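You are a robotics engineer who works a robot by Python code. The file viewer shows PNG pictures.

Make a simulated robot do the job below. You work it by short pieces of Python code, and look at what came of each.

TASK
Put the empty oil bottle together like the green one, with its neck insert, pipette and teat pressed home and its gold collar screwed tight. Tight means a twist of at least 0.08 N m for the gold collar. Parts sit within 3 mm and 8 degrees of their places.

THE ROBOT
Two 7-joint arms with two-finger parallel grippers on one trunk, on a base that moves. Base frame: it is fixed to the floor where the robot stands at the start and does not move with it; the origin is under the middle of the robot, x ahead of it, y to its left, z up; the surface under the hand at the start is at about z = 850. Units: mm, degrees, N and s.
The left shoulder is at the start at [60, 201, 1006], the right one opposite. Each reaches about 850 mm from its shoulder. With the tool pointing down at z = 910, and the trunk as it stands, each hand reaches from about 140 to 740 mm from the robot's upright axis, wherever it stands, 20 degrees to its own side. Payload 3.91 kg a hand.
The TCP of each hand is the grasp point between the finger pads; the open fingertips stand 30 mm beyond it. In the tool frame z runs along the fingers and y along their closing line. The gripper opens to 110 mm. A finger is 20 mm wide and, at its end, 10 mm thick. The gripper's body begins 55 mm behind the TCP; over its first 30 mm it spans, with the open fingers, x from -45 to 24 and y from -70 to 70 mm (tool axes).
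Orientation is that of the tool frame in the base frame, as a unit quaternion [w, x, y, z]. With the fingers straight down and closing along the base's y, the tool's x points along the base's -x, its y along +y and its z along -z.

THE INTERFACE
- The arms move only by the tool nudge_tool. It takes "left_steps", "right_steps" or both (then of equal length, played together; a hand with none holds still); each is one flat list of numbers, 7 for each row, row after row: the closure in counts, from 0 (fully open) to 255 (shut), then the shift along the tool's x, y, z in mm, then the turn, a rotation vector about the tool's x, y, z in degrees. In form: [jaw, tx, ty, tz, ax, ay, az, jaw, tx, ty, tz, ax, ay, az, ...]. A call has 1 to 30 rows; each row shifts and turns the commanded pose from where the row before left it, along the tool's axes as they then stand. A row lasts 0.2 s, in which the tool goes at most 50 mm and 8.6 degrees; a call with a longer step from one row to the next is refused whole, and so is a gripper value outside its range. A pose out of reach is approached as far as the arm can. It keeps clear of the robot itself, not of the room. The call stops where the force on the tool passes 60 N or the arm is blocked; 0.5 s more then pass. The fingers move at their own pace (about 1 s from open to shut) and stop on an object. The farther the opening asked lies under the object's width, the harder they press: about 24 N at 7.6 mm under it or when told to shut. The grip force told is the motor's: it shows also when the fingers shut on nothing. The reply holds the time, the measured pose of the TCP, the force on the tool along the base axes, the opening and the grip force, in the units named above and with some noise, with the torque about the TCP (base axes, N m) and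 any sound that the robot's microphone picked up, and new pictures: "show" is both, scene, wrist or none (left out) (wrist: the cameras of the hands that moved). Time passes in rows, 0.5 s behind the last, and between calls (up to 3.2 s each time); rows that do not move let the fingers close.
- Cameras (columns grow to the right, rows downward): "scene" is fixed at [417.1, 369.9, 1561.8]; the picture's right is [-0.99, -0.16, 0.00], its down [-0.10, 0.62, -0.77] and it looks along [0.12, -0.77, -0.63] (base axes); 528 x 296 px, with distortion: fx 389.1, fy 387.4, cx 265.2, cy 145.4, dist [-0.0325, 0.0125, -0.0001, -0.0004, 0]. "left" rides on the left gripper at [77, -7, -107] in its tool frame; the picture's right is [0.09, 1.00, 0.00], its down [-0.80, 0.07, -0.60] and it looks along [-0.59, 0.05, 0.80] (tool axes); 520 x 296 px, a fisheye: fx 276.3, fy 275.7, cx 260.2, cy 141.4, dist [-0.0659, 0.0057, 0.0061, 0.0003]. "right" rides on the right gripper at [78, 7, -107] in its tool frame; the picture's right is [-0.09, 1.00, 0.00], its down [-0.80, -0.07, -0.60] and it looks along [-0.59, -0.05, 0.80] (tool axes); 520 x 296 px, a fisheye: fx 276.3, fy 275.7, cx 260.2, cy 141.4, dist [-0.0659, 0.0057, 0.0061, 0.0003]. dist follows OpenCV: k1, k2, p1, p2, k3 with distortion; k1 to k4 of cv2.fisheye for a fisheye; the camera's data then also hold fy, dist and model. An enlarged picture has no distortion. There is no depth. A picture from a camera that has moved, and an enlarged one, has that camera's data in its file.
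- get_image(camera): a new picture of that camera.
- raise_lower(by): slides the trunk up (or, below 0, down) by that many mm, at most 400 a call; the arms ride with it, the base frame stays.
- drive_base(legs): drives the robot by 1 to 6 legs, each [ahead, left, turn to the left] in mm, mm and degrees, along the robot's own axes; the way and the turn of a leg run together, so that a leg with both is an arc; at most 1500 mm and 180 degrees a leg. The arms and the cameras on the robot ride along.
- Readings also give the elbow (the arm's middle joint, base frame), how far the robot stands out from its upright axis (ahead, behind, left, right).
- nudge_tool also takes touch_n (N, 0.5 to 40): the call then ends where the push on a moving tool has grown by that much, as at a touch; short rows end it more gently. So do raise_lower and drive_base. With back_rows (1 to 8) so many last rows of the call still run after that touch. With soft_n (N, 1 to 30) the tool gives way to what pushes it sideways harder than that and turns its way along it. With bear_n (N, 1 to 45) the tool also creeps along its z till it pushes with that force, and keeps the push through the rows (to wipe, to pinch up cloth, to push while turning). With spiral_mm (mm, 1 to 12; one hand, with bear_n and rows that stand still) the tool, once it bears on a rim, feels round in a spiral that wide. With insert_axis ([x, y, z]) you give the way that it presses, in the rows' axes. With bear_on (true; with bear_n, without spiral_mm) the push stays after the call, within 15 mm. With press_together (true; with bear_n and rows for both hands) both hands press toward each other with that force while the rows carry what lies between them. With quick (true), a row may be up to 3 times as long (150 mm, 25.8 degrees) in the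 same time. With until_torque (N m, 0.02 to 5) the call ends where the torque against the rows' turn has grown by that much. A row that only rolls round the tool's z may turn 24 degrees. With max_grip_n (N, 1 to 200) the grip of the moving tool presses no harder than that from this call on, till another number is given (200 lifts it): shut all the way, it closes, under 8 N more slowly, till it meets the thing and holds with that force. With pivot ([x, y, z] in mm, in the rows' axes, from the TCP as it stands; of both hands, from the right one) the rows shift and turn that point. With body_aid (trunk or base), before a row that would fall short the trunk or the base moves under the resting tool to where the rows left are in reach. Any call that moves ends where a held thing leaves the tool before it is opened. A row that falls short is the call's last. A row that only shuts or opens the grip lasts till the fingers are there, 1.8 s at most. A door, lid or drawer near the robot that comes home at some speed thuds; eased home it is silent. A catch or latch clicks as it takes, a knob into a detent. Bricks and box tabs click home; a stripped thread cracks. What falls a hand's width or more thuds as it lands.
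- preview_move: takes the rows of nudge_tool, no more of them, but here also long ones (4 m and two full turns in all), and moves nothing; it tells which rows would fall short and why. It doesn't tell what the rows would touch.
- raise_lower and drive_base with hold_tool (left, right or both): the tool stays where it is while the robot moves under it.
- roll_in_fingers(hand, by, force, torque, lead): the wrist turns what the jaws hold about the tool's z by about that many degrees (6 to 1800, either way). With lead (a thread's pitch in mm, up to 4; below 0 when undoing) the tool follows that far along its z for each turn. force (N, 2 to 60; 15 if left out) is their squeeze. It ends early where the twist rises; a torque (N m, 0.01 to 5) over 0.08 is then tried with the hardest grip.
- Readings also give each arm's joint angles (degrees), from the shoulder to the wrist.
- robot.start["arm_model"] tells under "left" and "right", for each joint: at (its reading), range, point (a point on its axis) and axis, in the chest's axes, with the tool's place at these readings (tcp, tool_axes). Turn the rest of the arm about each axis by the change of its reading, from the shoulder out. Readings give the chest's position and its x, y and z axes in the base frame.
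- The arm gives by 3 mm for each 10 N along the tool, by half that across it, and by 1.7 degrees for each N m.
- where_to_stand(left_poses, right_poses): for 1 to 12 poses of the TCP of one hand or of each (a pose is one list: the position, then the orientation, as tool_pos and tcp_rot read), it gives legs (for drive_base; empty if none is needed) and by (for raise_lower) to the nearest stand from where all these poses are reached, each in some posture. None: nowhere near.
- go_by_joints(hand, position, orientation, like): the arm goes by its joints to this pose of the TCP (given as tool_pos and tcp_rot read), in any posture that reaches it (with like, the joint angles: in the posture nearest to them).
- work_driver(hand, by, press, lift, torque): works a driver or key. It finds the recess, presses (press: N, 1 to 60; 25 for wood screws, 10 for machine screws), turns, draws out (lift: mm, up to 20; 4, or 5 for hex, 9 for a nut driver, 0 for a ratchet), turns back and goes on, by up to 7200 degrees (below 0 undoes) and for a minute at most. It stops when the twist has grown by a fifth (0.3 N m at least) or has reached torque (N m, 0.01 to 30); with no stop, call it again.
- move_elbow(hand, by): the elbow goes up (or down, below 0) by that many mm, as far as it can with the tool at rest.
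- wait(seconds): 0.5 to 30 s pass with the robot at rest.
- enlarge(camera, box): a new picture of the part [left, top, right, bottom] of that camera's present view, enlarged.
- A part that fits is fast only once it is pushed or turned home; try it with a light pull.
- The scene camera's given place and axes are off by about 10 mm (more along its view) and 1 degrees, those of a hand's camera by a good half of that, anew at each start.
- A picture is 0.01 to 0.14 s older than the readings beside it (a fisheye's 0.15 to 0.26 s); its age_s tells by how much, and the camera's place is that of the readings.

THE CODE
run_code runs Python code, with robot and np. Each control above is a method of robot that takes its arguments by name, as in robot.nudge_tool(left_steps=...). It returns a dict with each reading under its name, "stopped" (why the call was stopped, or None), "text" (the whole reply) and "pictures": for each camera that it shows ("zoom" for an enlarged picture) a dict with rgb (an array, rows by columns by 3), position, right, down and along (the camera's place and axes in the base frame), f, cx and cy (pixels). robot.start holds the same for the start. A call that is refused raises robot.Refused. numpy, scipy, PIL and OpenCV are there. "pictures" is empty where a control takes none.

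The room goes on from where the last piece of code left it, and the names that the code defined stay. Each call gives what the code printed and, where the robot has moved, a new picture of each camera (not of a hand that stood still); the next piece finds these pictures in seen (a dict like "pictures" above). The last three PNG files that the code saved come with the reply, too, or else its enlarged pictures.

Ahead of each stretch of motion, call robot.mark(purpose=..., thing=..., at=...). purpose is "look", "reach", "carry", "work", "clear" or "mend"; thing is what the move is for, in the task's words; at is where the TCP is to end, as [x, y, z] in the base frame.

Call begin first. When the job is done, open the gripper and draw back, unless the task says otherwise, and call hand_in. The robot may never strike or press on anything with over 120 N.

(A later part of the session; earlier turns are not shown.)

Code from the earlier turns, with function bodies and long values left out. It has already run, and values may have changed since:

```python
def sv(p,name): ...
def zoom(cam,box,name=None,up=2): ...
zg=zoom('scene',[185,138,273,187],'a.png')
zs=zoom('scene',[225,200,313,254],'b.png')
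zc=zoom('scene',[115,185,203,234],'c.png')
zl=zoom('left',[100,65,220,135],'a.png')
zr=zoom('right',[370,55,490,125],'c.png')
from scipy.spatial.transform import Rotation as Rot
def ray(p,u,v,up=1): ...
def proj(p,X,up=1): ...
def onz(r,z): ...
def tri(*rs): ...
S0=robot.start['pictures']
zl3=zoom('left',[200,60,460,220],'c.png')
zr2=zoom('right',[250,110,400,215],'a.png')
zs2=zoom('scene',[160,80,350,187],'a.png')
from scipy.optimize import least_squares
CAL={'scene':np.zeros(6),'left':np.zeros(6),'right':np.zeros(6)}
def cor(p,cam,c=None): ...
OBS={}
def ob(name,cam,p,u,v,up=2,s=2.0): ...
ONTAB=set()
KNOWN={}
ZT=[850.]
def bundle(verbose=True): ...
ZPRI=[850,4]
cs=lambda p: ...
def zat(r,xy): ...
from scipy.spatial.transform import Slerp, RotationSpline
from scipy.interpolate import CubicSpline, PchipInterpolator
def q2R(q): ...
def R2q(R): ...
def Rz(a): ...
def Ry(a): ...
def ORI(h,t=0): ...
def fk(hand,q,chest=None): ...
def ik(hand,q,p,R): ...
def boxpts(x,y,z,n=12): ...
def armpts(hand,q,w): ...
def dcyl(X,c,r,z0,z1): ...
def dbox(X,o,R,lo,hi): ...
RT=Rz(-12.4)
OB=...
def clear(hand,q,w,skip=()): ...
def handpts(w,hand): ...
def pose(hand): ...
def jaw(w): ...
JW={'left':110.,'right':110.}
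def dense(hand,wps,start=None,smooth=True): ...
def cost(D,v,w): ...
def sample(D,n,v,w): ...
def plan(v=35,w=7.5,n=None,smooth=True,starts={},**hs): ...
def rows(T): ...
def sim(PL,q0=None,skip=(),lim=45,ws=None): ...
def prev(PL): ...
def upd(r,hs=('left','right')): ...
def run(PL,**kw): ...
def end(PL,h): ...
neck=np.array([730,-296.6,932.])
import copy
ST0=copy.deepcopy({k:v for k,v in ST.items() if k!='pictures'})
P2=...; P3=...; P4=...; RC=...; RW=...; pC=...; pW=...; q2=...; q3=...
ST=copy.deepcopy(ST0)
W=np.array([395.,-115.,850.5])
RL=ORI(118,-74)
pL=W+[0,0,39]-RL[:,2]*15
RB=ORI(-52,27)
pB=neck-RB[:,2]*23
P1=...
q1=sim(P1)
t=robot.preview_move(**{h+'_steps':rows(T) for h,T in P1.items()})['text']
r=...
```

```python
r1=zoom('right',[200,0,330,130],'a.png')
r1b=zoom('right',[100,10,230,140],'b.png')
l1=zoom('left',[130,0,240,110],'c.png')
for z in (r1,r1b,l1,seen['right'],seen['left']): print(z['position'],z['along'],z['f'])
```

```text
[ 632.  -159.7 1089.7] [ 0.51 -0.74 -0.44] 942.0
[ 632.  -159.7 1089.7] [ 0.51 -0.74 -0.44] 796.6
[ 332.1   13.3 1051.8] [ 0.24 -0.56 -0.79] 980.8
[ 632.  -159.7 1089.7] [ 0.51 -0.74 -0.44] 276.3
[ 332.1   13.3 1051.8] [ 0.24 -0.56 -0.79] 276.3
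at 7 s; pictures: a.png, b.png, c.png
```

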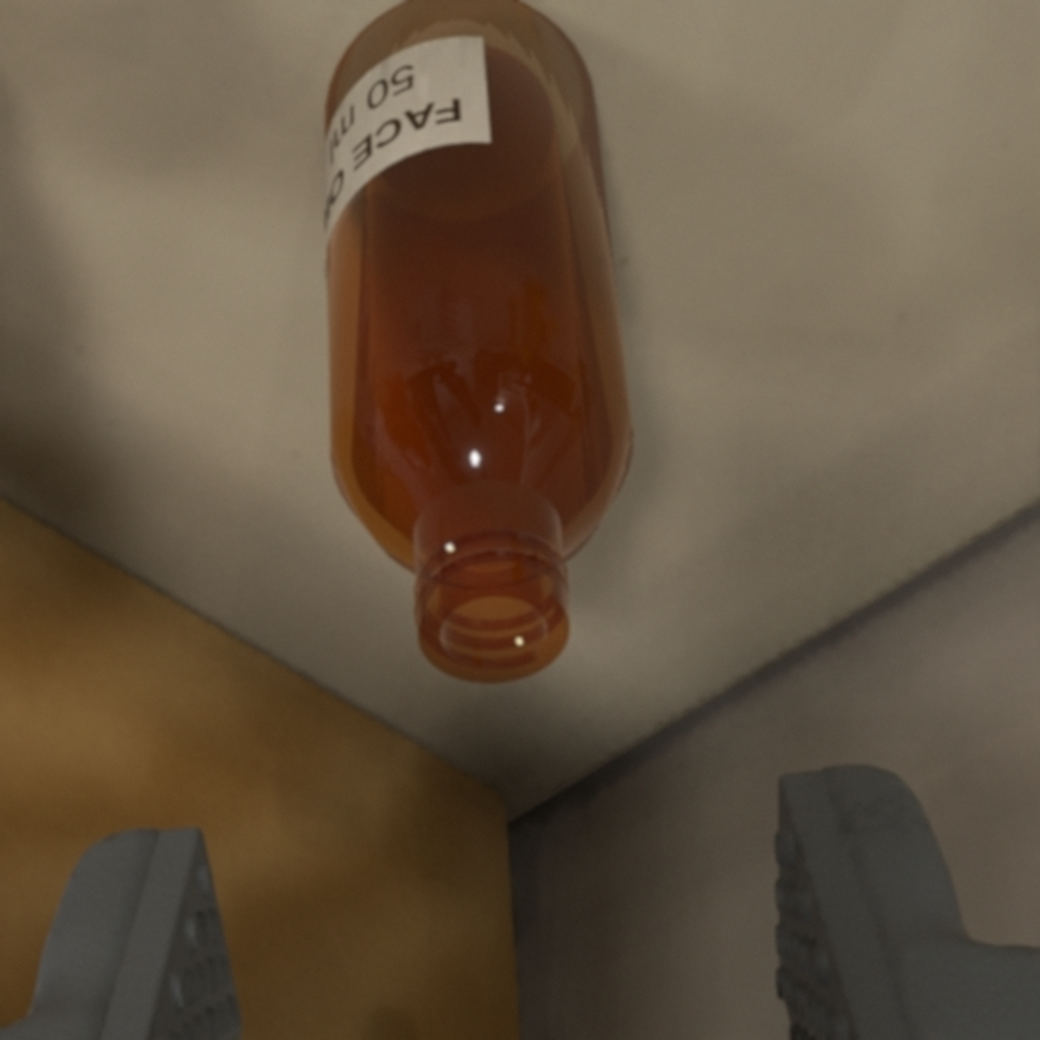

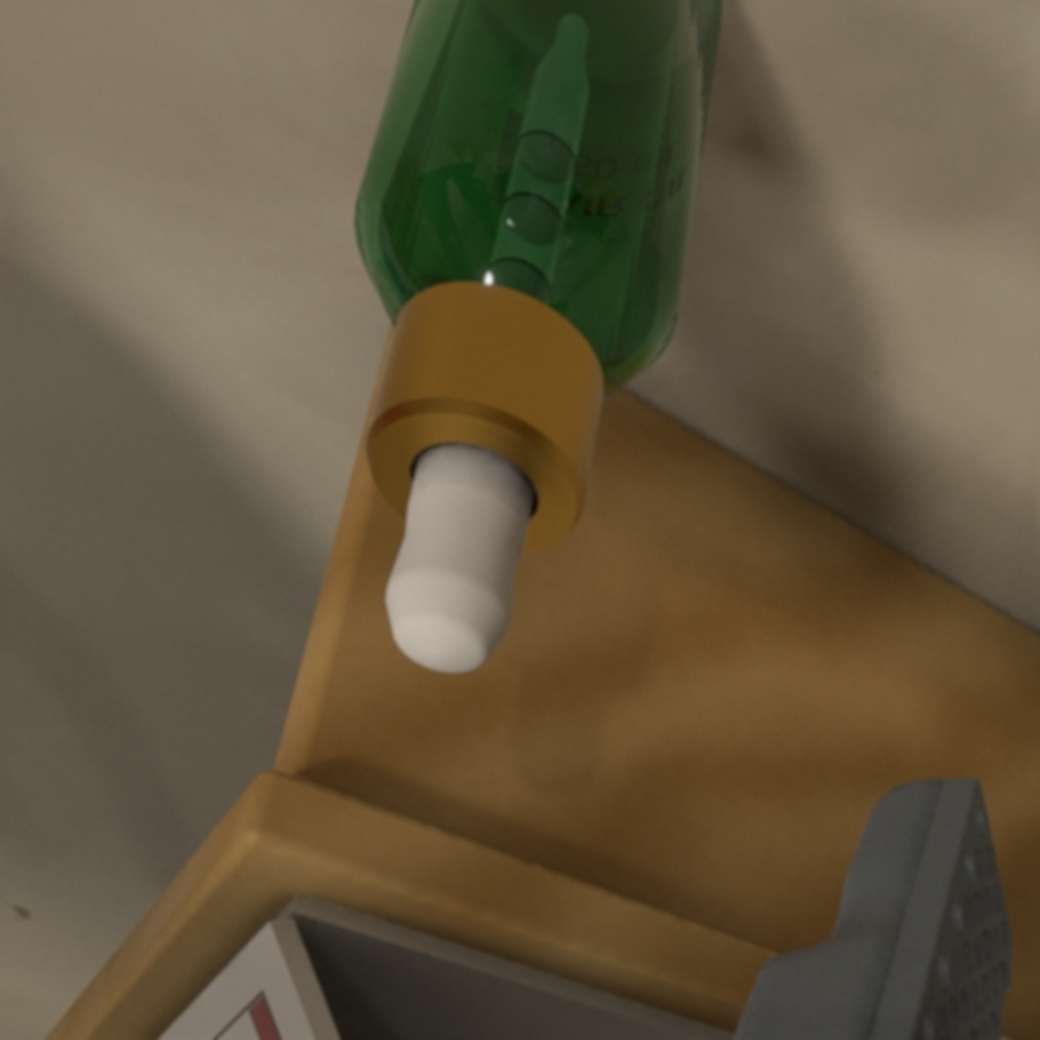

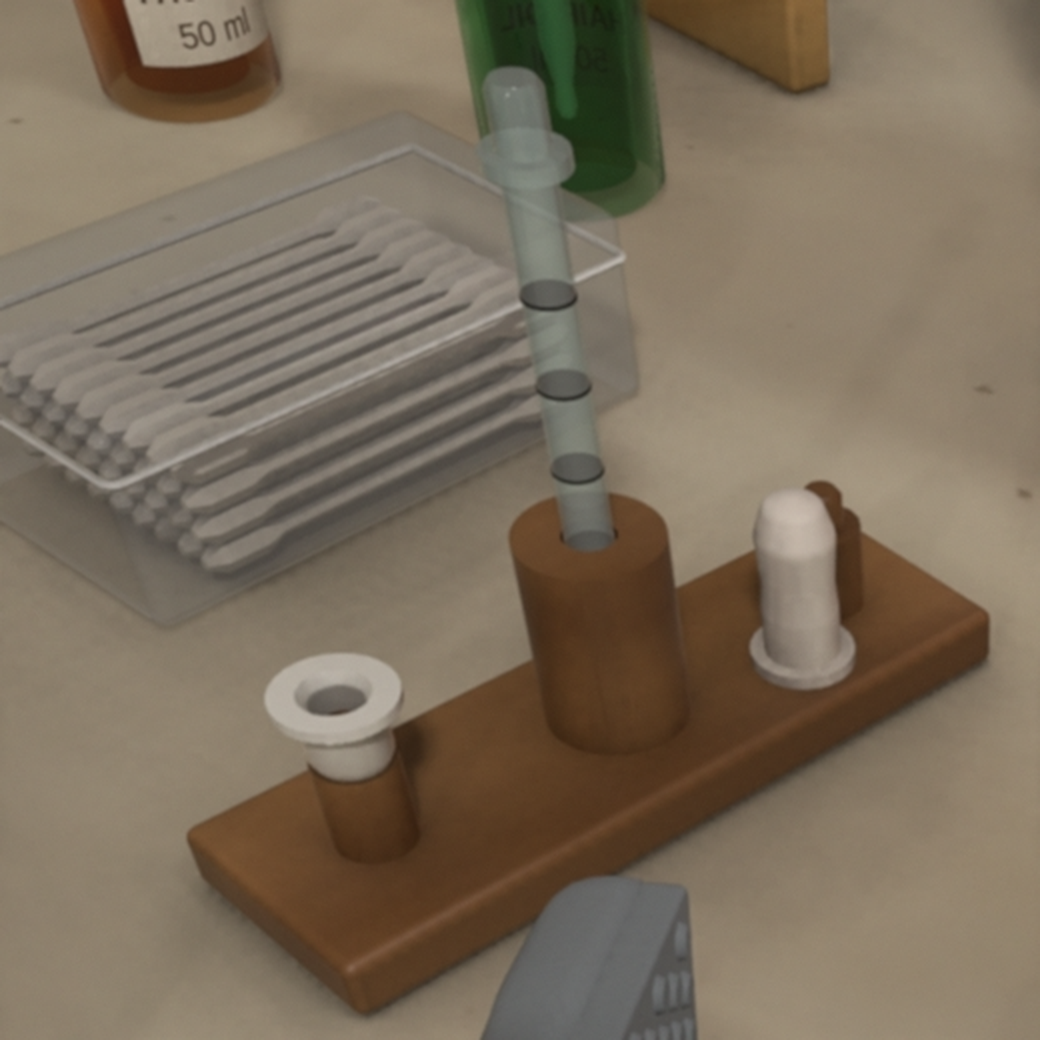

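```python
def camtool(hand,p,st):
    tp=np.array(st[hand+'_tool_pos']);R=q2R(st[hand+'_tcp_rot'])
    return R.T@(p['position']-tp),R.T@np.stack([p['right'],p['down'],p['along']],1)
CT={}
for h in ('left','right'):
    a=camtool(h,S0[h],robot.start); b=camtool(h,l1 if h=='left' else r1,ST)
    print(a[0],b[0]); print(np.round(a[1],4).tolist(),np.round(b[1],4).tolist())
    CT[h]=((a[0]+b[0])/2,Rot.from_matrix([a[1],b[1]]).mean().as_matrix())
def intool(p,hand):
    q=dict(p); q['position']=CT[hand][0]; q['right'],q['down'],q['along']=CT[hand][1].T; return q
def onplane(r,ax,val): o,d=r; return o+d*(val-o[ax])/d[ax]
for h,p,u,v,y in [('right',r1,201,828,-22.5),('right',r1,780,775,22.5),('right',r1b,978,779,-22.5),('right',zr2,696,33,55),('right',zr2,672,218,55),('left',zl,596,475,-55),('left',zl,625,680,-55),('left',zl3,486,402,55),('left',zl3,460,487,55),('left',l1,688,886,-34.5)]:
    rr=ray(cor(intool(p,h),h),u,v,2); print(h,y,onplane(rr,2,30),onplane(rr,1,y))
ob('ins','left',l1,334,692);ob('pipfl','left',l1,527,153,s=3);ob('pl1','left',l1,355,970,s=4);ob('pl2','left',l1,988,616,s=4)
ob('teat_top','left',l1,793,505,s=5);ob('sp4','left',l1,1024,493);ob('sp5','left',l1,983,389);ob('shelf_foot','left',l1,797,92,s=3)
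ob('sock','left',l1,589,537);ob('sock','scene',zs,541,198);ob('sock','right',zr,279,606,s=3)
ob('teat_fl','left',l1,803,648);ob('teat_fl','scene',zs,634,194);ob('teat_fl','left',zl,391,464)
ob('amb_top','scene',zg,60,175,s=3);ob('amb_top','right',r1,494,632,s=3)
ob('lab1','scene',zg,109,450);ob('lab1','right',r1,491,143)
ob('lab2','scene',zg,120,518);ob('lab2','right',r1,483,38);ob('lab2','left',l1,143,65)
ob('gcol','scene',zg,517,137,s=3);ob('gcol','right',r1b,474,487,s=4)
ob('gtop','scene',zg,509,48,s=4);ob('gtop','right',r1b,442,643,s=6)
ob('postR_bl','right',r1b,273,924,s=4)
ob('sp6','scene',zs2,641,161);ob('sp6','right',r1b,22,912);ONTAB.add('sp6')
PT=bundle()
```

```text
[  77.51   -7.   -105.95] [  78.85   -5.85 -107.21]
[[0.0894, -0.8, -0.5932], [0.996, 0.0721, 0.053], [0.0003, -0.5956, 0.8033]] [[0.0867, -0.8014, -0.5918], [0.9963, 0.0682, 0.0535], [-0.0025, -0.5942, 0.8043]]
[  77.31    7.21 -106.73] [  77.      8.23 -106.63]
[[-0.0881, -0.8002, -0.5932], [0.9961, -0.0713, -0.0517], [-0.0009, -0.5954, 0.8034]] [[-0.0897, -0.8008, -0.5922], [0.9959, -0.0744, -0.0501], [-0.004, -0.5943, 0.8042]]
right -22.5 [  8.76 -22.27  30.  ] [  8.22 -22.5   31.07]
right 22.5 [ 8.95 24.14 30.  ] [15.35 22.5  17.25]
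right -22.5 [  8.72 -22.35  30.  ] [  8.36 -22.5   30.71]
right 55 [ 9.02 56.38 30.  ] [10.91 55.   26.24]
right 55 [-10.07  56.53  30.  ] [-7.39 55.   25.83]
left -55 [  9.16 -55.05  30.  ] [  9.23 -55.    29.85]
left -55 [ -9.79 -55.18  30.  ] [ -9.46 -55.    29.49]
left 55 [ 8.88 54.09 30.  ] [ 7.82 55.   32.1 ]
left 55 [-9.6  54.43 30.  ] [-10.44  55.    31.32]
left -34.5 [  9.29 -35.05  30.  ] [ 10.56 -34.5   27.48]
ins [ 520.66 -128.96  884.56] [[0.8, 1.2], [-1.2, 2.2], [0.2, 1.4], [1.0, 0.4]]
teat_top [ 496.61 -198.04  886.7 ] [[0.1, 1.6], [-1.1, 0.2], [-0.1, -0.5]]
pipfl [ 511.38 -170.45  941.06] [[-0.8, -0.9], [0.9, -0.3], [0.5, 0.9]]
pl1 [ 505.88 -107.51  859.06] [[0.9, 1.0], [-6.7, 1.6], [0.2, -2.8], [-3.0, 1.2]]
pl2 [ 479.91 -226.12  859.02] [[-0.4, 1.1], [-0.9, -1.8], [-1.2, -1.2]]
pl3 [ 516.76 -233.79  859.51] [[-0.2, -0.4], [0.4, -0.4]]
sp1 [ 419.88 -173.27  850.18] [[0.2, -1.1], [1.6, -0.1]]
sp2 [ 469.02 -244.37  850.23] [[-0.3, 0.2], [-0.2, -0.4]]
sp3 [ 381.09 -243.97  850.22] [[-0.4, -0.3], [0.5, -1.0]]
sp4 [ 501.23 -272.31  850.26] [[0.7, -0.2], [-1.6, -0.6], [-2.8, 1.5]]
sp5 [ 514.29 -315.94  850.07] [[-1.7, 2.7], [5.9, 1.0], [96.9, -13.9]]
fl1 [ 460.57 -278.11  981.44] [[-0.0, -0.0], [0.0, -0.0]]
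fl2 [ 436.83 -278.02  952.02] [[-0.0, -0.1], [0.0, -0.0]]
shelf_foot [ 629.12 -381.    850.33] [[0.8, -0.7], [-0.6, 0.0], [-3.7, -0.7], [-2.2, 3.5]]
postR_bl [ 629.94 -376.21  977.73] [[-1.7, -0.4], [-1.5, 1.2], [-0.7, -1.9]]
postL_br [696.48 -39.04 959.16] [[-0.1, -0.1], [0.1, -0.4]]
postL_tr [ 840.45  -71.29 1219.43] [[-0.1, -0.5], [0.5, -1.1]]
steel_top [ 545.4     6.25 1075.85] [[0.3, 0.2], [-0.2, 1.0]]
red_top [ 443.12 -329.56 1116.86] [[-0.2, 0.5], [-1.7, 0.6]]
ftip [ 376.73   59.82 1115.09] [[-0.8, 3.6]]
sock [ 511.5  -170.53  889.62] [[0.2, 0.3], [-0.0, -0.1], [0.3, 0.6]]
teat_fl [ 496.3  -197.53  862.15] [[-0.6, 0.0], [-0.3, -0.7], [0.6, -1.3]]
amb_top [ 730.69 -299.14  940.39] [[0.0, 0.1], [0.0, 0.1]]
lab1 [ 722.53 -281.77  880.95] [[-0.1, -0.1], [-0.2, -0.2]]
lab2 [ 722.58 -281.72  861.22] [[0.4, -0.3], [-0.1, 0.4], [-0.9, 0.7]]
gcol [ 638.73 -315.58  949.48] [[0.1, -0.5], [0.3, -0.8]]
gtop [ 638.8  -315.91  971.9 ] [[0.2, 1.0], [-0.1, 1.6]]
sp6 [ 573.25 -649.59  850.23] [[0.6, 0.2], [0.3, 0.0]]
{'scene': array([-3.93,  9.19,  0.34, -0.36, -1.11, -0.2 ]), 'left': array([-0.69,  0.09, -3.04, -0.16,  0.65,  0.01]), 'right': array([-3.42, -1.57,  0.35,  0.16, -0.11,  0.52])} [np.float64(850.2185946954636)] 89.95114589835597
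at 7 s; pictures: none, as the robot has not moved
```

```python
OBS['sp5']=OBS['sp5'][:2]
CT['left']=(np.array([77.5,-6.9,-106.7]),CT['left'][1]); CT['right']=(np.array([77.5,7.0,-106.7]),CT['right'][1])
FING=[('right',r1,201,828,1,-22.5),('right',r1,780,775,1,22.5),('right',zr2,696,33,1,55),('right',zr2,672,218,-1,55),('left',zl,596,475,1,-55),('left',zl,625,680,-1,-55),('left',zl3,486,402,1,55),('left',zl3,460,487,-1,55),('left',l1,688,886,1,-34.5)]
VIEW={}
def vkey(p): return tuple(np.round(p['position'],1))
def cv(p,cam): return cor(p,cam,CAL[cam]+VIEW.get(vkey(p),np.zeros(6)))
def bundle(show=None):
    names=[n for n in OBS if len(OBS[n])>1 or n in KNOWN or n in ONTAB]
    keys=sorted({vkey(o[1]) for n in names for o in OBS[n] if o[0]!='scene'}); nk=len(keys)
    X0=[]
    for n in names:
        rs=[ray(cor(p,c),u,v,up) for c,p,u,v,up,s in OBS[n]]
        X0.append(KNOWN[n][0] if n in KNOWN else (tri(*rs)[0] if len(rs)>1 else onz(rs[0],850)))
    x0=np.concatenate([CAL['scene'],CAL['left'],CAL['right'],ZT,np.zeros(6*nk),np.ravel(X0)])
    def res(x,rep=False):
        C={'scene':x[:6],'left':x[6:12],'right':x[12:18]}; zt=x[18]; V=x[19:19+6*nk].reshape(-1,6); X=x[19+6*nk:].reshape(-1,3); VV=dict(zip(keys,V))
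        r=list(x[:6]/np.array([8,8,14,.8,.8,.8]))+list(x[6:18]/np.tile([4,4,5,.45,.45,.45],2))+[(zt-ZPRI[0])/ZPRI[1]]+list((V/np.array([.55,.55,.55,.12,.12,.12])).ravel())
        for h,p,u,v,sx,y in FING:
            d=proj(cor(intool(p,h),h,C[h]),[9.4*sx,y,30],2)[0]-[u,v]; r+=list(d/5)
            if rep and show is None: print('fing',h,d)
        for n,P in zip(names,X):
            e=[]
            for c,p,u,v,up,s in OBS[n]:
                q=cor(p,c,C[c]+(VV[vkey(p)] if c!='scene' else 0)); d=proj(q,P,up)[0]-[u,v]
                r+=list(d/s); e.append(np.round(d,1).tolist())
            if n in ONTAB: r.append((P[2]-zt)/0.3)
            if n in KNOWN: r+=list((P-KNOWN[n][0])/KNOWN[n][1])
            if rep and (show is None or n in show or np.abs(e).max()>7): print(n,P,e)
        return np.array(r)
    s=least_squares(res,x0,loss='soft_l1',f_scale=2,max_nfev=25)
    x=s.x; CAL['scene'],CAL['left'],CAL['right']=x[:6].copy(),x[6:12].copy(),x[12:18].copy(); ZT[0]=x[18]
    VIEW.update(dict(zip(keys,x[19:19+6*nk].reshape(-1,6))))
    res(x,True); print(CAL,ZT,s.cost)
    return dict(zip(names,x[19+6*nk:].reshape(-1,3)))
PT=bundle(); print(VIEW)
L=cv(l1,'left')
def dia(p,P,wpx,up=2): return wpx/up/p['f']*((P-p['position'])@p['along'])
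print('pip top',zat(ray(L,513,82,2),PT['sock']),'ins bottom',zat(ray(L,351,754,2),PT['ins']),'peg top',tri(ray(L,823,491,2),ray(cs(zs),617,80,2)),'peg shoulder',tri(ray(L,826,523,2),ray(cs(zs),617,100,2)))
print('dias ins',dia(cs(zs),PT['ins'],89),'stem',dia(cs(zs),PT['ins'],59),'hole',dia(cs(zs),PT['ins'],37),'pip fl',dia(cs(zs),PT['pipfl'],57),'tube',dia(cs(zs),PT['pipfl'],37),'teat',dia(cs(zs),PT['teat_top'],59),'teatfl',dia(cs(zs),PT['teat_fl'],76))
print('green pip tip',zat(ray(cv(r1b,'right'),572,22,2),PT['gcol']),'collar bottom',zat(ray(cv(r1b,'right'),499,357,2),PT['gcol']))
```

```text
fing right [ 8.06 -1.57]
fing right [-4.92  1.65]
fing right [1.13 1.62]
fing right [-0.53  0.13]
fing left [-0.43 -0.46]
fing left [ 0.79 -3.04]
fing left [ 1.64 -0.47]
fing left [-0.56  0.49]
fing left [4.32 1.92]
ins [ 520.67 -129.53  884.25] [[0.8, 0.6], [-1.6, 1.3], [0.5, 1.0], [-0.0, 0.8]]
teat_top [ 496.78 -198.81  886.23] [[-0.1, 2.0], [-1.3, -0.2], [-0.2, -0.7]]
pipfl [ 511.26 -171.2   940.82] [[0.5, -1.6], [-0.3, -1.2], [-1.0, 0.5]]
pl1 [ 505.9  -108.22  858.58] [[0.4, 0.2], [-7.2, 0.3], [0.3, -3.4], [-3.1, 1.4]]
pl2 [ 480.25 -227.18  858.29] [[-1.2, 1.9], [-0.4, -1.6], [0.1, -1.5]]
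pl3 [ 517.13 -235.12  858.79] [[-0.3, -0.7], [0.6, -0.6]]
sp1 [ 419.79 -173.68  850.35] [[0.0, -0.7], [0.6, -0.2]]
sp2 [ 469.03 -245.13  850.36] [[0.4, -0.1], [0.1, 0.3]]
sp3 [ 381.05 -244.7   850.38] [[-0.3, 0.2], [-0.2, -0.5]]
sp4 [ 501.33 -272.98  850.29] [[1.1, -0.0], [0.8, 0.2], [0.4, -1.0]]
sp5 [ 513.97 -318.94  850.36] [[0.4, -0.4], [0.2, 0.2]]
fl1 [ 460.82 -279.08  981.14] [[0.0, 0.5], [-0.4, 0.3]]
fl2 [ 436.97 -278.99  951.72] [[0.1, 0.6], [-0.4, 0.4]]
shelf_foot [ 629.93 -380.89  850.48] [[0.5, 0.5], [3.5, 0.8], [-4.3, 0.5], [-0.1, 1.8]]
postR_bl [ 631.64 -379.63  976.41] [[-1.8, -1.4], [-0.6, 0.2], [-0.5, -1.1]]
postL_br [696.9  -39.13 957.99] [[0.0, 0.0], [-0.0, 0.2]]
postL_tr [ 841.88  -70.75 1218.34] [[0.1, 0.6], [-0.6, 1.2]]
steel_top [ 545.43    5.71 1074.45] [[0.3, 0.2], [-0.2, 1.1]]
red_top [ 443.56 -331.35 1116.73] [[-0.3, 0.5], [-1.7, 0.5]]
ftip [ 376.29   59.96 1115.04] [[-2.7, 2.8]]
sock [ 511.53 -171.17  889.33] [[-0.3, 0.1], [0.3, -0.2], [-0.4, -0.2]]
teat_fl [ 496.55 -198.4   861.63] [[0.1, -0.4], [-0.8, -0.5], [0.8, -1.3]]
amb_top [ 730.59 -297.17  942.34] [[0.1, 0.4], [0.0, 0.2]]
lab1 [ 723.2  -281.36  881.65] [[-0.9, -0.4], [-0.5, -0.3]]
lab2 [ 723.26 -281.34  861.78] [[-0.4, -0.2], [0.2, -0.3], [0.7, -0.3]]
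gcol [ 640.36 -318.66  947.17] [[-0.0, 0.1], [-0.0, 0.1]]
gtop [ 640.58 -319.48  969.45] [[0.2, 1.0], [-0.1, 1.2]]
sp6 [ 574.46 -651.26  850.38] [[1.0, 0.9], [0.3, 0.4]]
{'scene': array([-2.9 , 10.51, -1.29, -0.23, -1.2 , -0.32]), 'left': array([ 2.64, -0.23, -1.87, -0.15,  0.22, -0.03]), 'right': array([-1.67, -0.76,  1.53,  0.2 , -0.18,  0.31])} [np.float64(850.3726441830033)] 14.884722407516119
{(np.float64(299.8), np.float64(-11.9), np.float64(1250.7)): array([-0.26,  0.08, -0.01, -0.03, -0.04, -0.  ]), (np.float64(329.8), np.float64(-395.5), np.float64(1233.8)): array([-0.24,  0.02, -0.09, -0.01, -0.06,  0.03]), (np.float64(332.1), np.float64(13.3), np.float64(1051.8)): array([-0.49,  0.1 , -0.16, -0.  , -0.05, -0.03]), (np.float64(632.0), np.float64(-159.7), np.float64(1089.7)): array([-0.16, -0.3 , -0.16,  0.06,  0.01, -0.03])}
pip top [ 511.46 -171.24  948.69] ins bottom [ 520.8  -129.36  874.27] peg top (array([ 502.5 , -213.89,  878.91]), [0.03, 0.03]) peg shoulder (array([ 502.26, -213.52,  873.42]), [0.24, 0.24])
dias ins 17.37954446142645 stem 11.521271047462475 hole 7.2252038772222305 pip fl 11.055117906064808 tube 7.176129167094701 teat 12.191134888623697 teatfl 15.978527166036917
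green pip tip [ 640.12 -318.68  860.2 ] collar bottom [ 640.06 -318.68  926.19]
at 7 s; pictures: none, as the robot has not moved
```

```python
def grip(hand,w,n=1,**kw):
    r=robot.nudge_tool(**{hand+'_steps':[jaw(w),0,0,0,0,0,0]*n},**kw); JW[hand]=w; upd(r,[hand]); return r
neck=np.array([730.6,-297.2,936.]); pB=neck-RB[:,2]*23
robot.mark(purpose='reach',thing='empty oil bottle',at=list(map(float,pB)))
P2=plan(right=[(pB,RB,38)],v=25); sim(P2)
r=run(P2); print(pB)
r2=zoom('right',[190,30,340,180],'a.png')
s2=zoom('scene',[160,125,260,190],'b.png')
```

```text
rows 5 near: {('right', 'green'): (20, 'body', 5)} arm-arm (173, 'body', 'upper', 5)
   right q [ -6.  65. -17.  40. -30.  61.  62.] elbow [ 364. -219. 1215.]
t 8.4 stopped: None chest [3.5, -1.2, 1066.8]
  right [724.2, -288.2, 956.6] F [0.2, -0.6, 0.2] T [0.03, -0.03, 0.0] w 39.1 g 0.1 q [ -7.  64. -17.  41. -29.  61.  62.] elb [ 361. -219. 1220.]
   right joints allow a turn about the tool's z of [120.0, -240.0]
[ 724.17 -288.97  956.49]
at 8 s; pictures: scene, right, a.png, b.png
```

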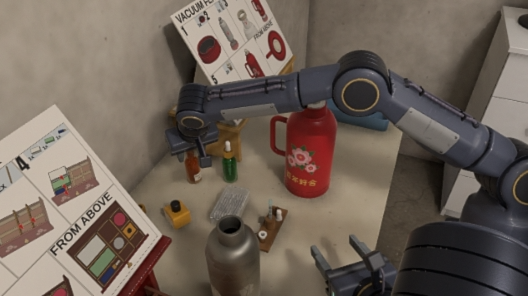

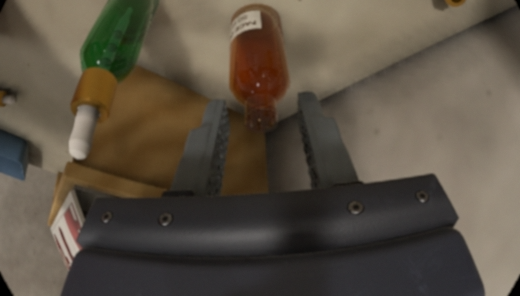

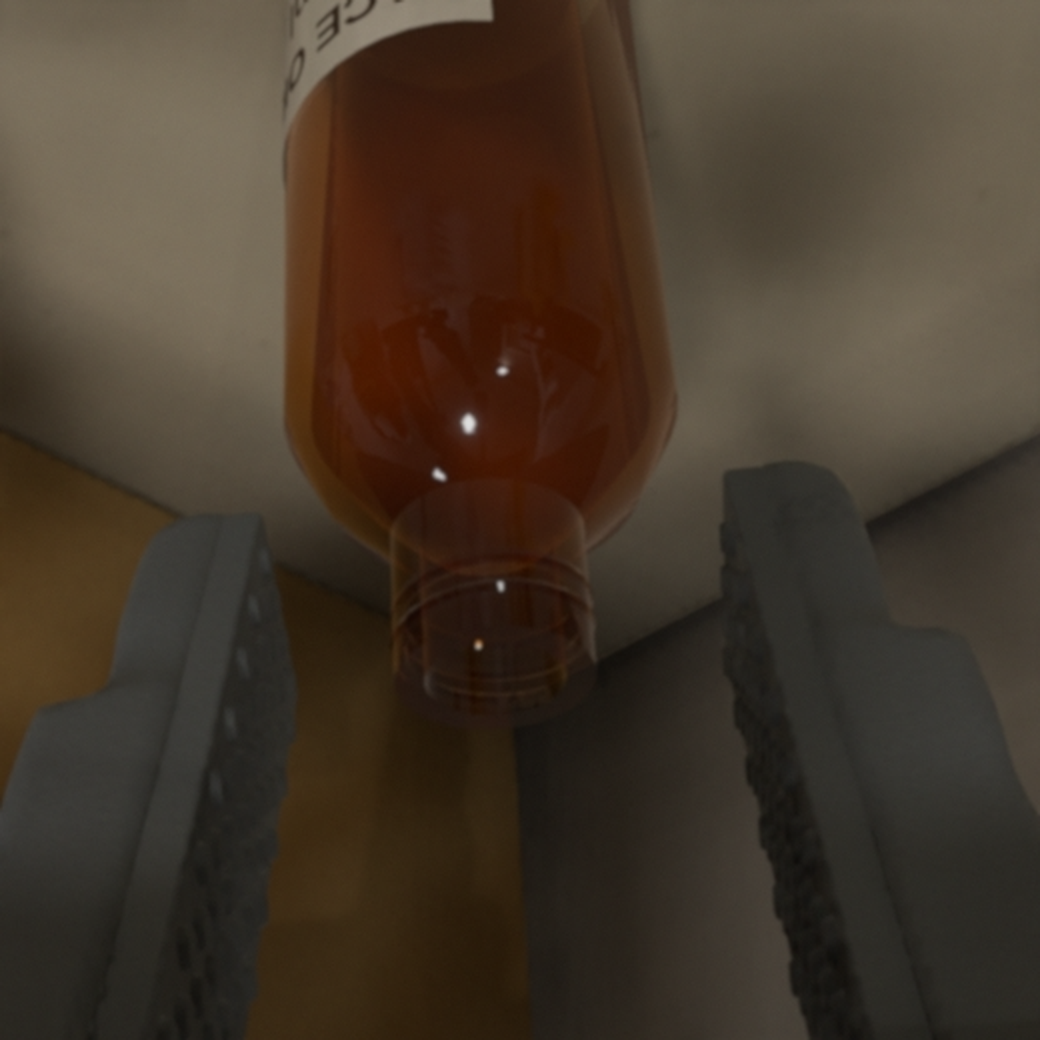

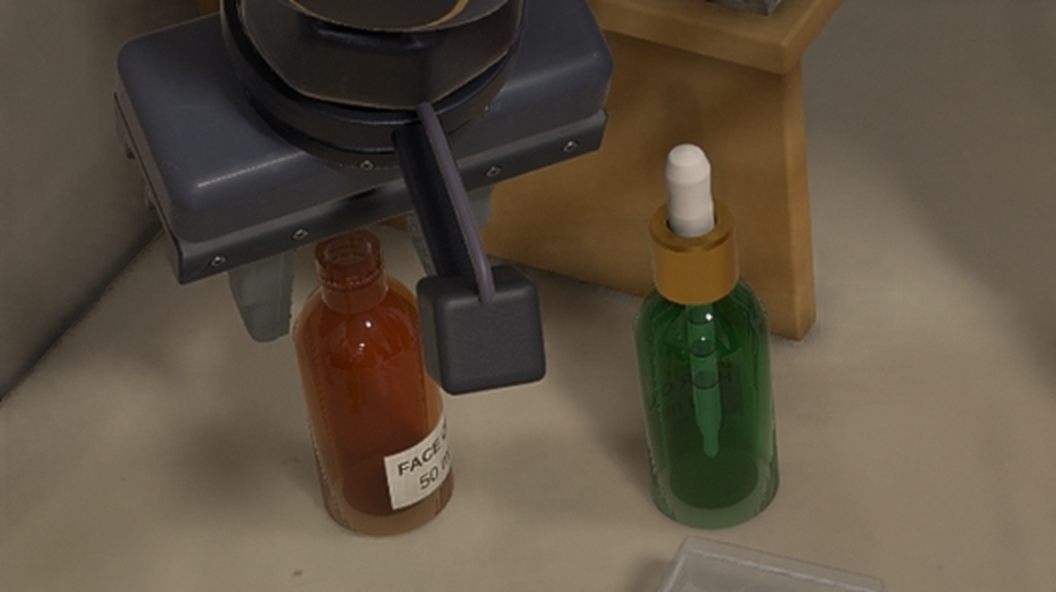

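```python
r2c=zoom('right',[410,0,500,20],'a.png')
r2g=zoom('right',[50,40,150,170],'b.png')
Rr=cor(r2,'right'); print(tri(ray(Rr,496,676,2),ray(cs(zg),60,175,2),ray(cv(r1,'right'),494,632,2)))
r=grip('right',0,max_grip_n=18)
r2d=zoom('right',[190,0,340,150],'c.png')
```

```text
(array([ 733.58, -302.12,  937.07]), [0.74, 0.92, 0.55])
t 9.9 stopped: None chest [3.4, -1.2, 1066.8]
  right [726.0, -288.4, 955.8] F [-0.6, 0.3, 1.5] T [0.04, 0.05, 0.0] w 16.8 g 16.9 q [ -7.  64. -17.  40. -29.  61.  62.] elb [ 362. -215. 1216.]
   left_mean force [-0.08, 0.11, -0.13]
   right_mean force [-0.18, -0.06, 0.39]
   right joints allow a turn about the tool's z of [120.0, -240.0]
at 10 s; pictures: scene, right, a.png, b.png, c.png
```

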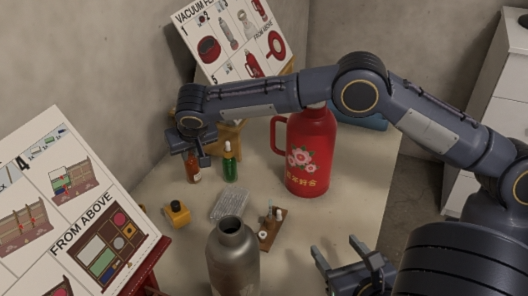

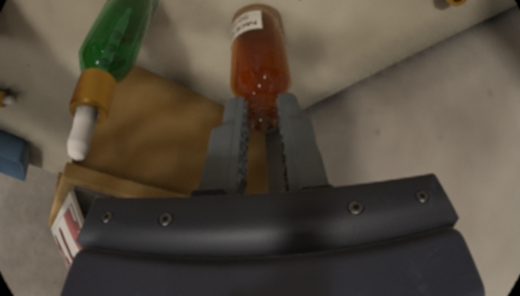

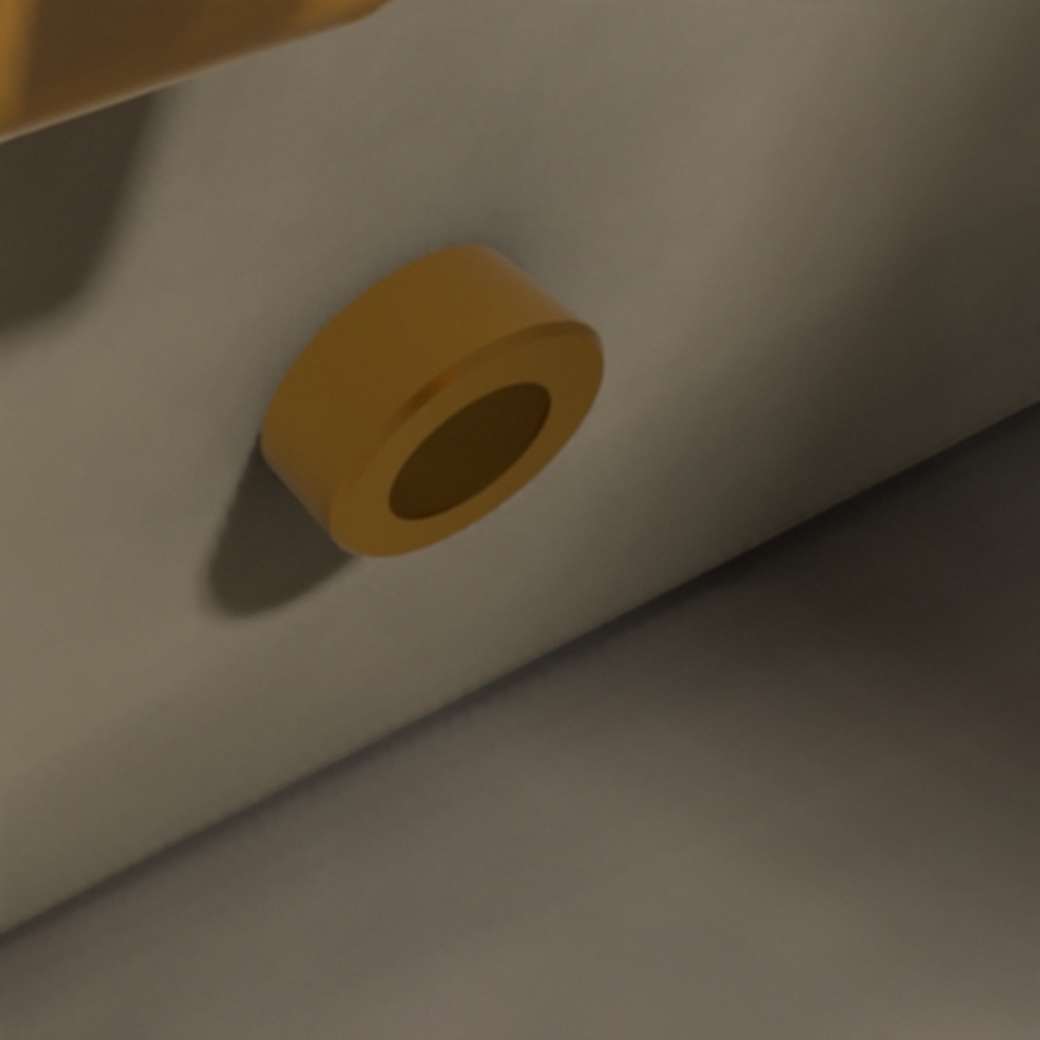

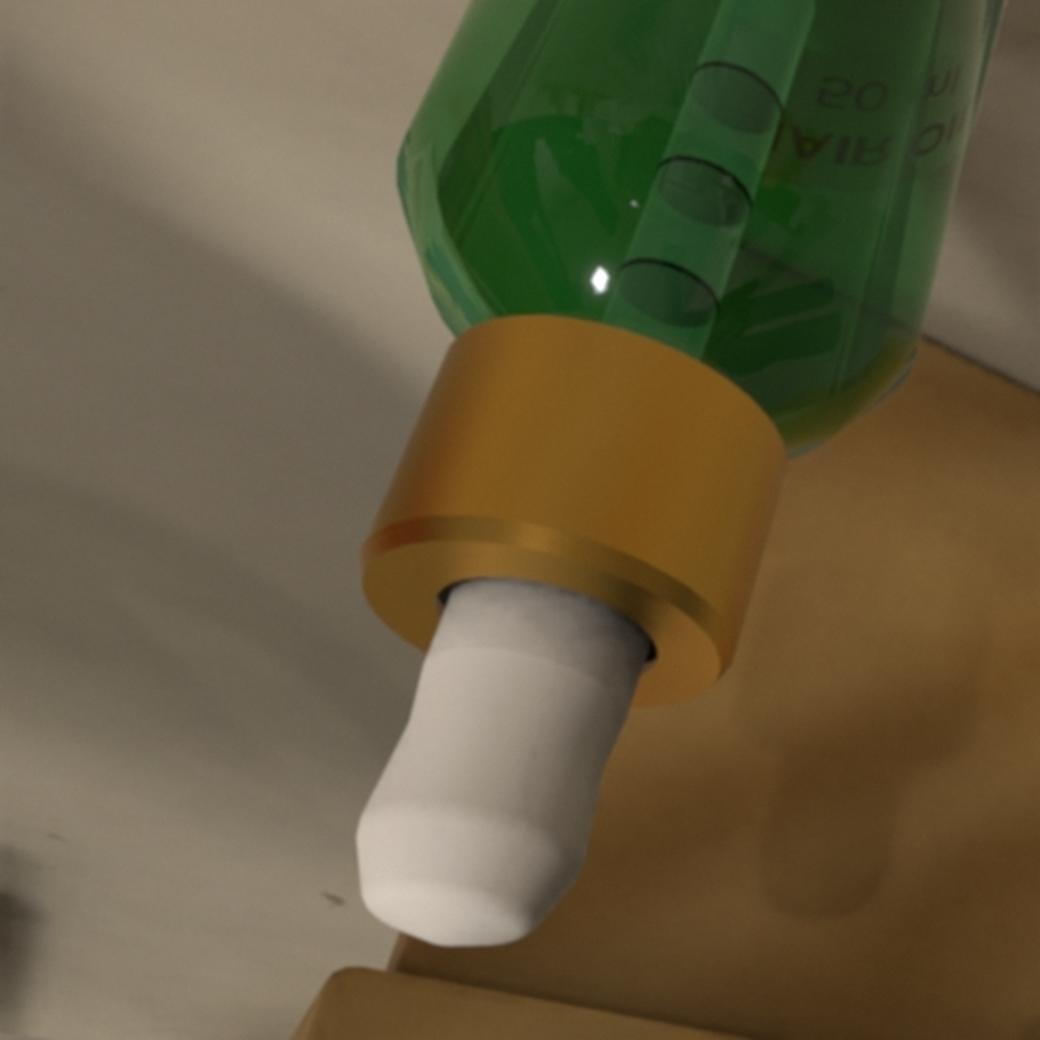

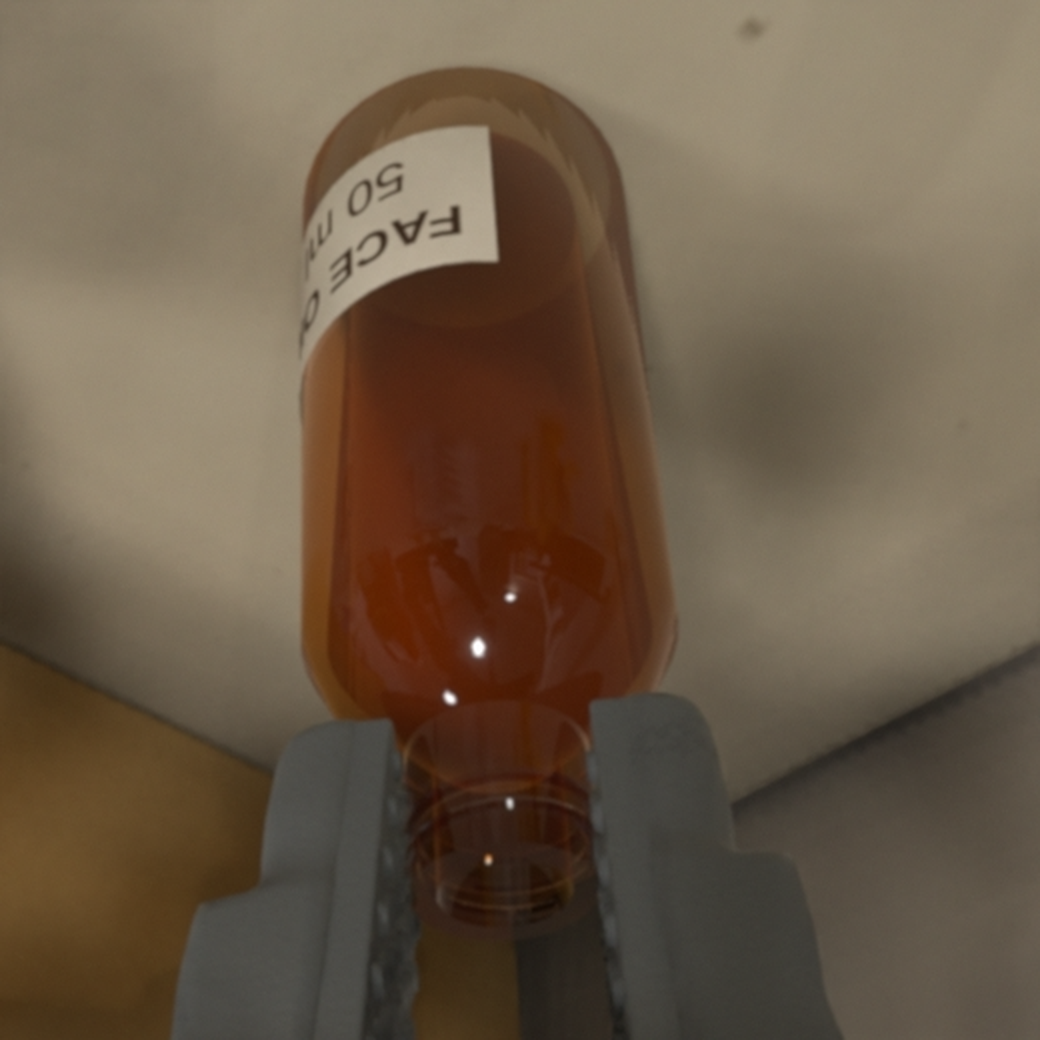

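```python
FING=[(h,p,u,v,sx,y+0.7*np.sign(y)) for h,p,u,v,sx,y in FING]+[('right',r2,262,514,1,-20.2),('right',r2,724,470,1,20.2),('right',r2d,391,718,1,-9.1),('right',r2d,591,700,1,9.1)]
ob('lab1','right',r2d,498,262);ob('lab2','right',r2d,488,127);ob('lab1','right',r2,493,21)
ob('gcol','right',r2g,546,624,s=5)
ob('coltop','right',r2c,470,451,s=3);ob('coltop','scene',zc,302,264,s=4)
ob('gm1','right',r2g,737,97);ob('gm1','right',r1b,547,154);ob('gm1','scene',zg,535,346)
ob('gm3','right',r2g,668,293);ob('gm3','scene',zg,527,260)
PT=bundle(show=['lab1','lab2','amb_top','gcol','gtop','coltop','gm1','gm3','ins','sock','teat_fl'])
pg=(np.array(ST['right_tool_pos'])+[724.2,-288.2,956.6])/2
BOT0=np.array([730.8,-297.6,ZT[0]])
bt=RB.T@(BOT0-pg); print('base in tool',bt)
RW=ORI(45,27); pW=W-RW@bt
JW['right']=0
P3=plan(right=[(pg+[-3,5,45],RB,0),(pg+[-45,55,110],ORI(-42,27),0),([570,-165,1088],ORI(-10,27),0),([440,-130,1085],ORI(30,27),0),(pW+[2,0,70],RW,0),(pW+[0,0,10],RW,0)],left=[(pL+[0,0,1],RL,64),(pL,RL,64)],v=32)
sim(P3,ws={'right':17}); prev(P3)
```

```text
ins [ 520.19 -128.54  884.57] [[0.9, 0.6], [-0.8, 1.4], [0.3, 1.3], [0.3, 0.6]]
sock [ 511.09 -170.21  889.63] [[-0.3, 0.1], [0.3, -0.2], [-0.3, 0.1]]
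teat_fl [ 496.11 -197.6   861.8 ] [[0.2, -0.4], [-0.9, -0.7], [1.0, -1.3]]
amb_top [ 730.96 -296.92  941.99] [[-0.5, -1.3], [-0.1, -0.7]]
lab1 [ 723.7  -281.46  880.37] [[-1.5, -0.6], [-1.2, -0.4], [-1.4, -0.3], [1.6, 0.3]]
lab2 [ 723.34 -280.92  861.16] [[-0.4, -0.9], [-0.6, -1.1], [0.6, -0.0], [0.7, 0.5]]
gcol [ 640.44 -319.48  945.9 ] [[1.6, -0.5], [1.2, -2.5], [0.4, 2.2]]
gtop [ 640.48 -318.45  970.01] [[-0.1, -0.5], [0.0, -0.6]]
coltop [ 820.46 -168.68  867.91] [[0.2, 0.4], [0.9, 1.2]]
gm1 [ 640.68 -318.69  888.11] [[-1.2, -0.9], [1.6, 3.1], [0.3, 2.2]]
gm3 [ 640.78 -318.74  912.54] [[-0.1, 0.5], [0.1, 1.4]]
{'scene': array([-2.97,  9.73, -2.82, -0.3 , -1.19, -0.41]), 'left': array([ 2.13, -0.16, -3.5 , -0.2 ,  0.36, -0.05]), 'right': array([-1.55, -0.13, -0.07,  0.31, -0.18,  0.27])} [np.float64(850.3750199350567)] 20.116833191837934
base in tool [38.39 -1.23 99.21]
rows 21 near: {('right', 'green'): (21, 'body', 0), ('left', 'table'): (16, 'box', 21), ('left', 'rack'): (25, 'wrist', 21)} arm-arm (39, 'finger', 'finger', 21)
   right q [ -6.  15.   3. 131. -13.  17. -27.] elbow [ 144. -305. 1378.]
   left q [-17.  63.   2. 127. 145.  63. -20.] elbow [ 349.  172. 1241.]
every row is in reach
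at 10 s; pictures: scene
```

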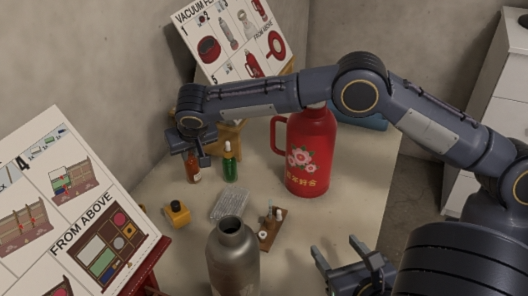

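```python
robot.mark(purpose='carry',thing='empty oil bottle',at=list(map(float,pW)))
r=run(P3); print(pW,pL)
def angs(h):
    R=pose(h)[1]; return dict(head=round(float(np.degrees(np.arctan2(-R[0,1],R[1,1]))),2),z=R[:,2].round(4).tolist(),ytilt=round(float(np.degrees(np.arcsin(R[2,1]))),2),tilt=round(float(np.degrees(np.arccos(-R[2,2]))),2))
print(angs('right'),angs('left'))
r3=zoom('right',[190,0,340,150],'a.png')
l3=zoom('left',[170,0,350,180],'b.png')
```

```text
t 14.5 stopped: None chest [2.3, -0.3, 1066.4]
  right [386.5, -122.0, 966.0] F [0.6, 0.9, -0.3] T [-0.03, -0.01, 0.03] w 16.7 g 17.1 q [ -7.  14.   2. 131. -12.  17. -29.] elb [ 138. -301. 1379.]
  left [389.7, -101.3, 891.7] F [0.5, 0.2, -0.2] T [-0.03, 0.02, 0.0] w 63.3 g 0.1 q [-17.  63.   2. 126. 145.  63. -20.] elb [ 348.  175. 1240.]
   left joints allow a turn about the tool's z of [210.0, -250.0]
   right joints allow a turn about the tool's z of [280.0, -200.0]
[ 386.46 -121.79  956.32] [ 388.23 -102.27  893.63]
{'head': 45.06, 'z': [0.3212, 0.3266, -0.8889], 'ytilt': 0.22, 'tilt': 27.26} {'head': 117.81, 'z': [0.4486, -0.8497, -0.2772], 'ytilt': -0.08, 'tilt': 73.91}
at 15 s; pictures: scene, right, left, a.png, b.png
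```

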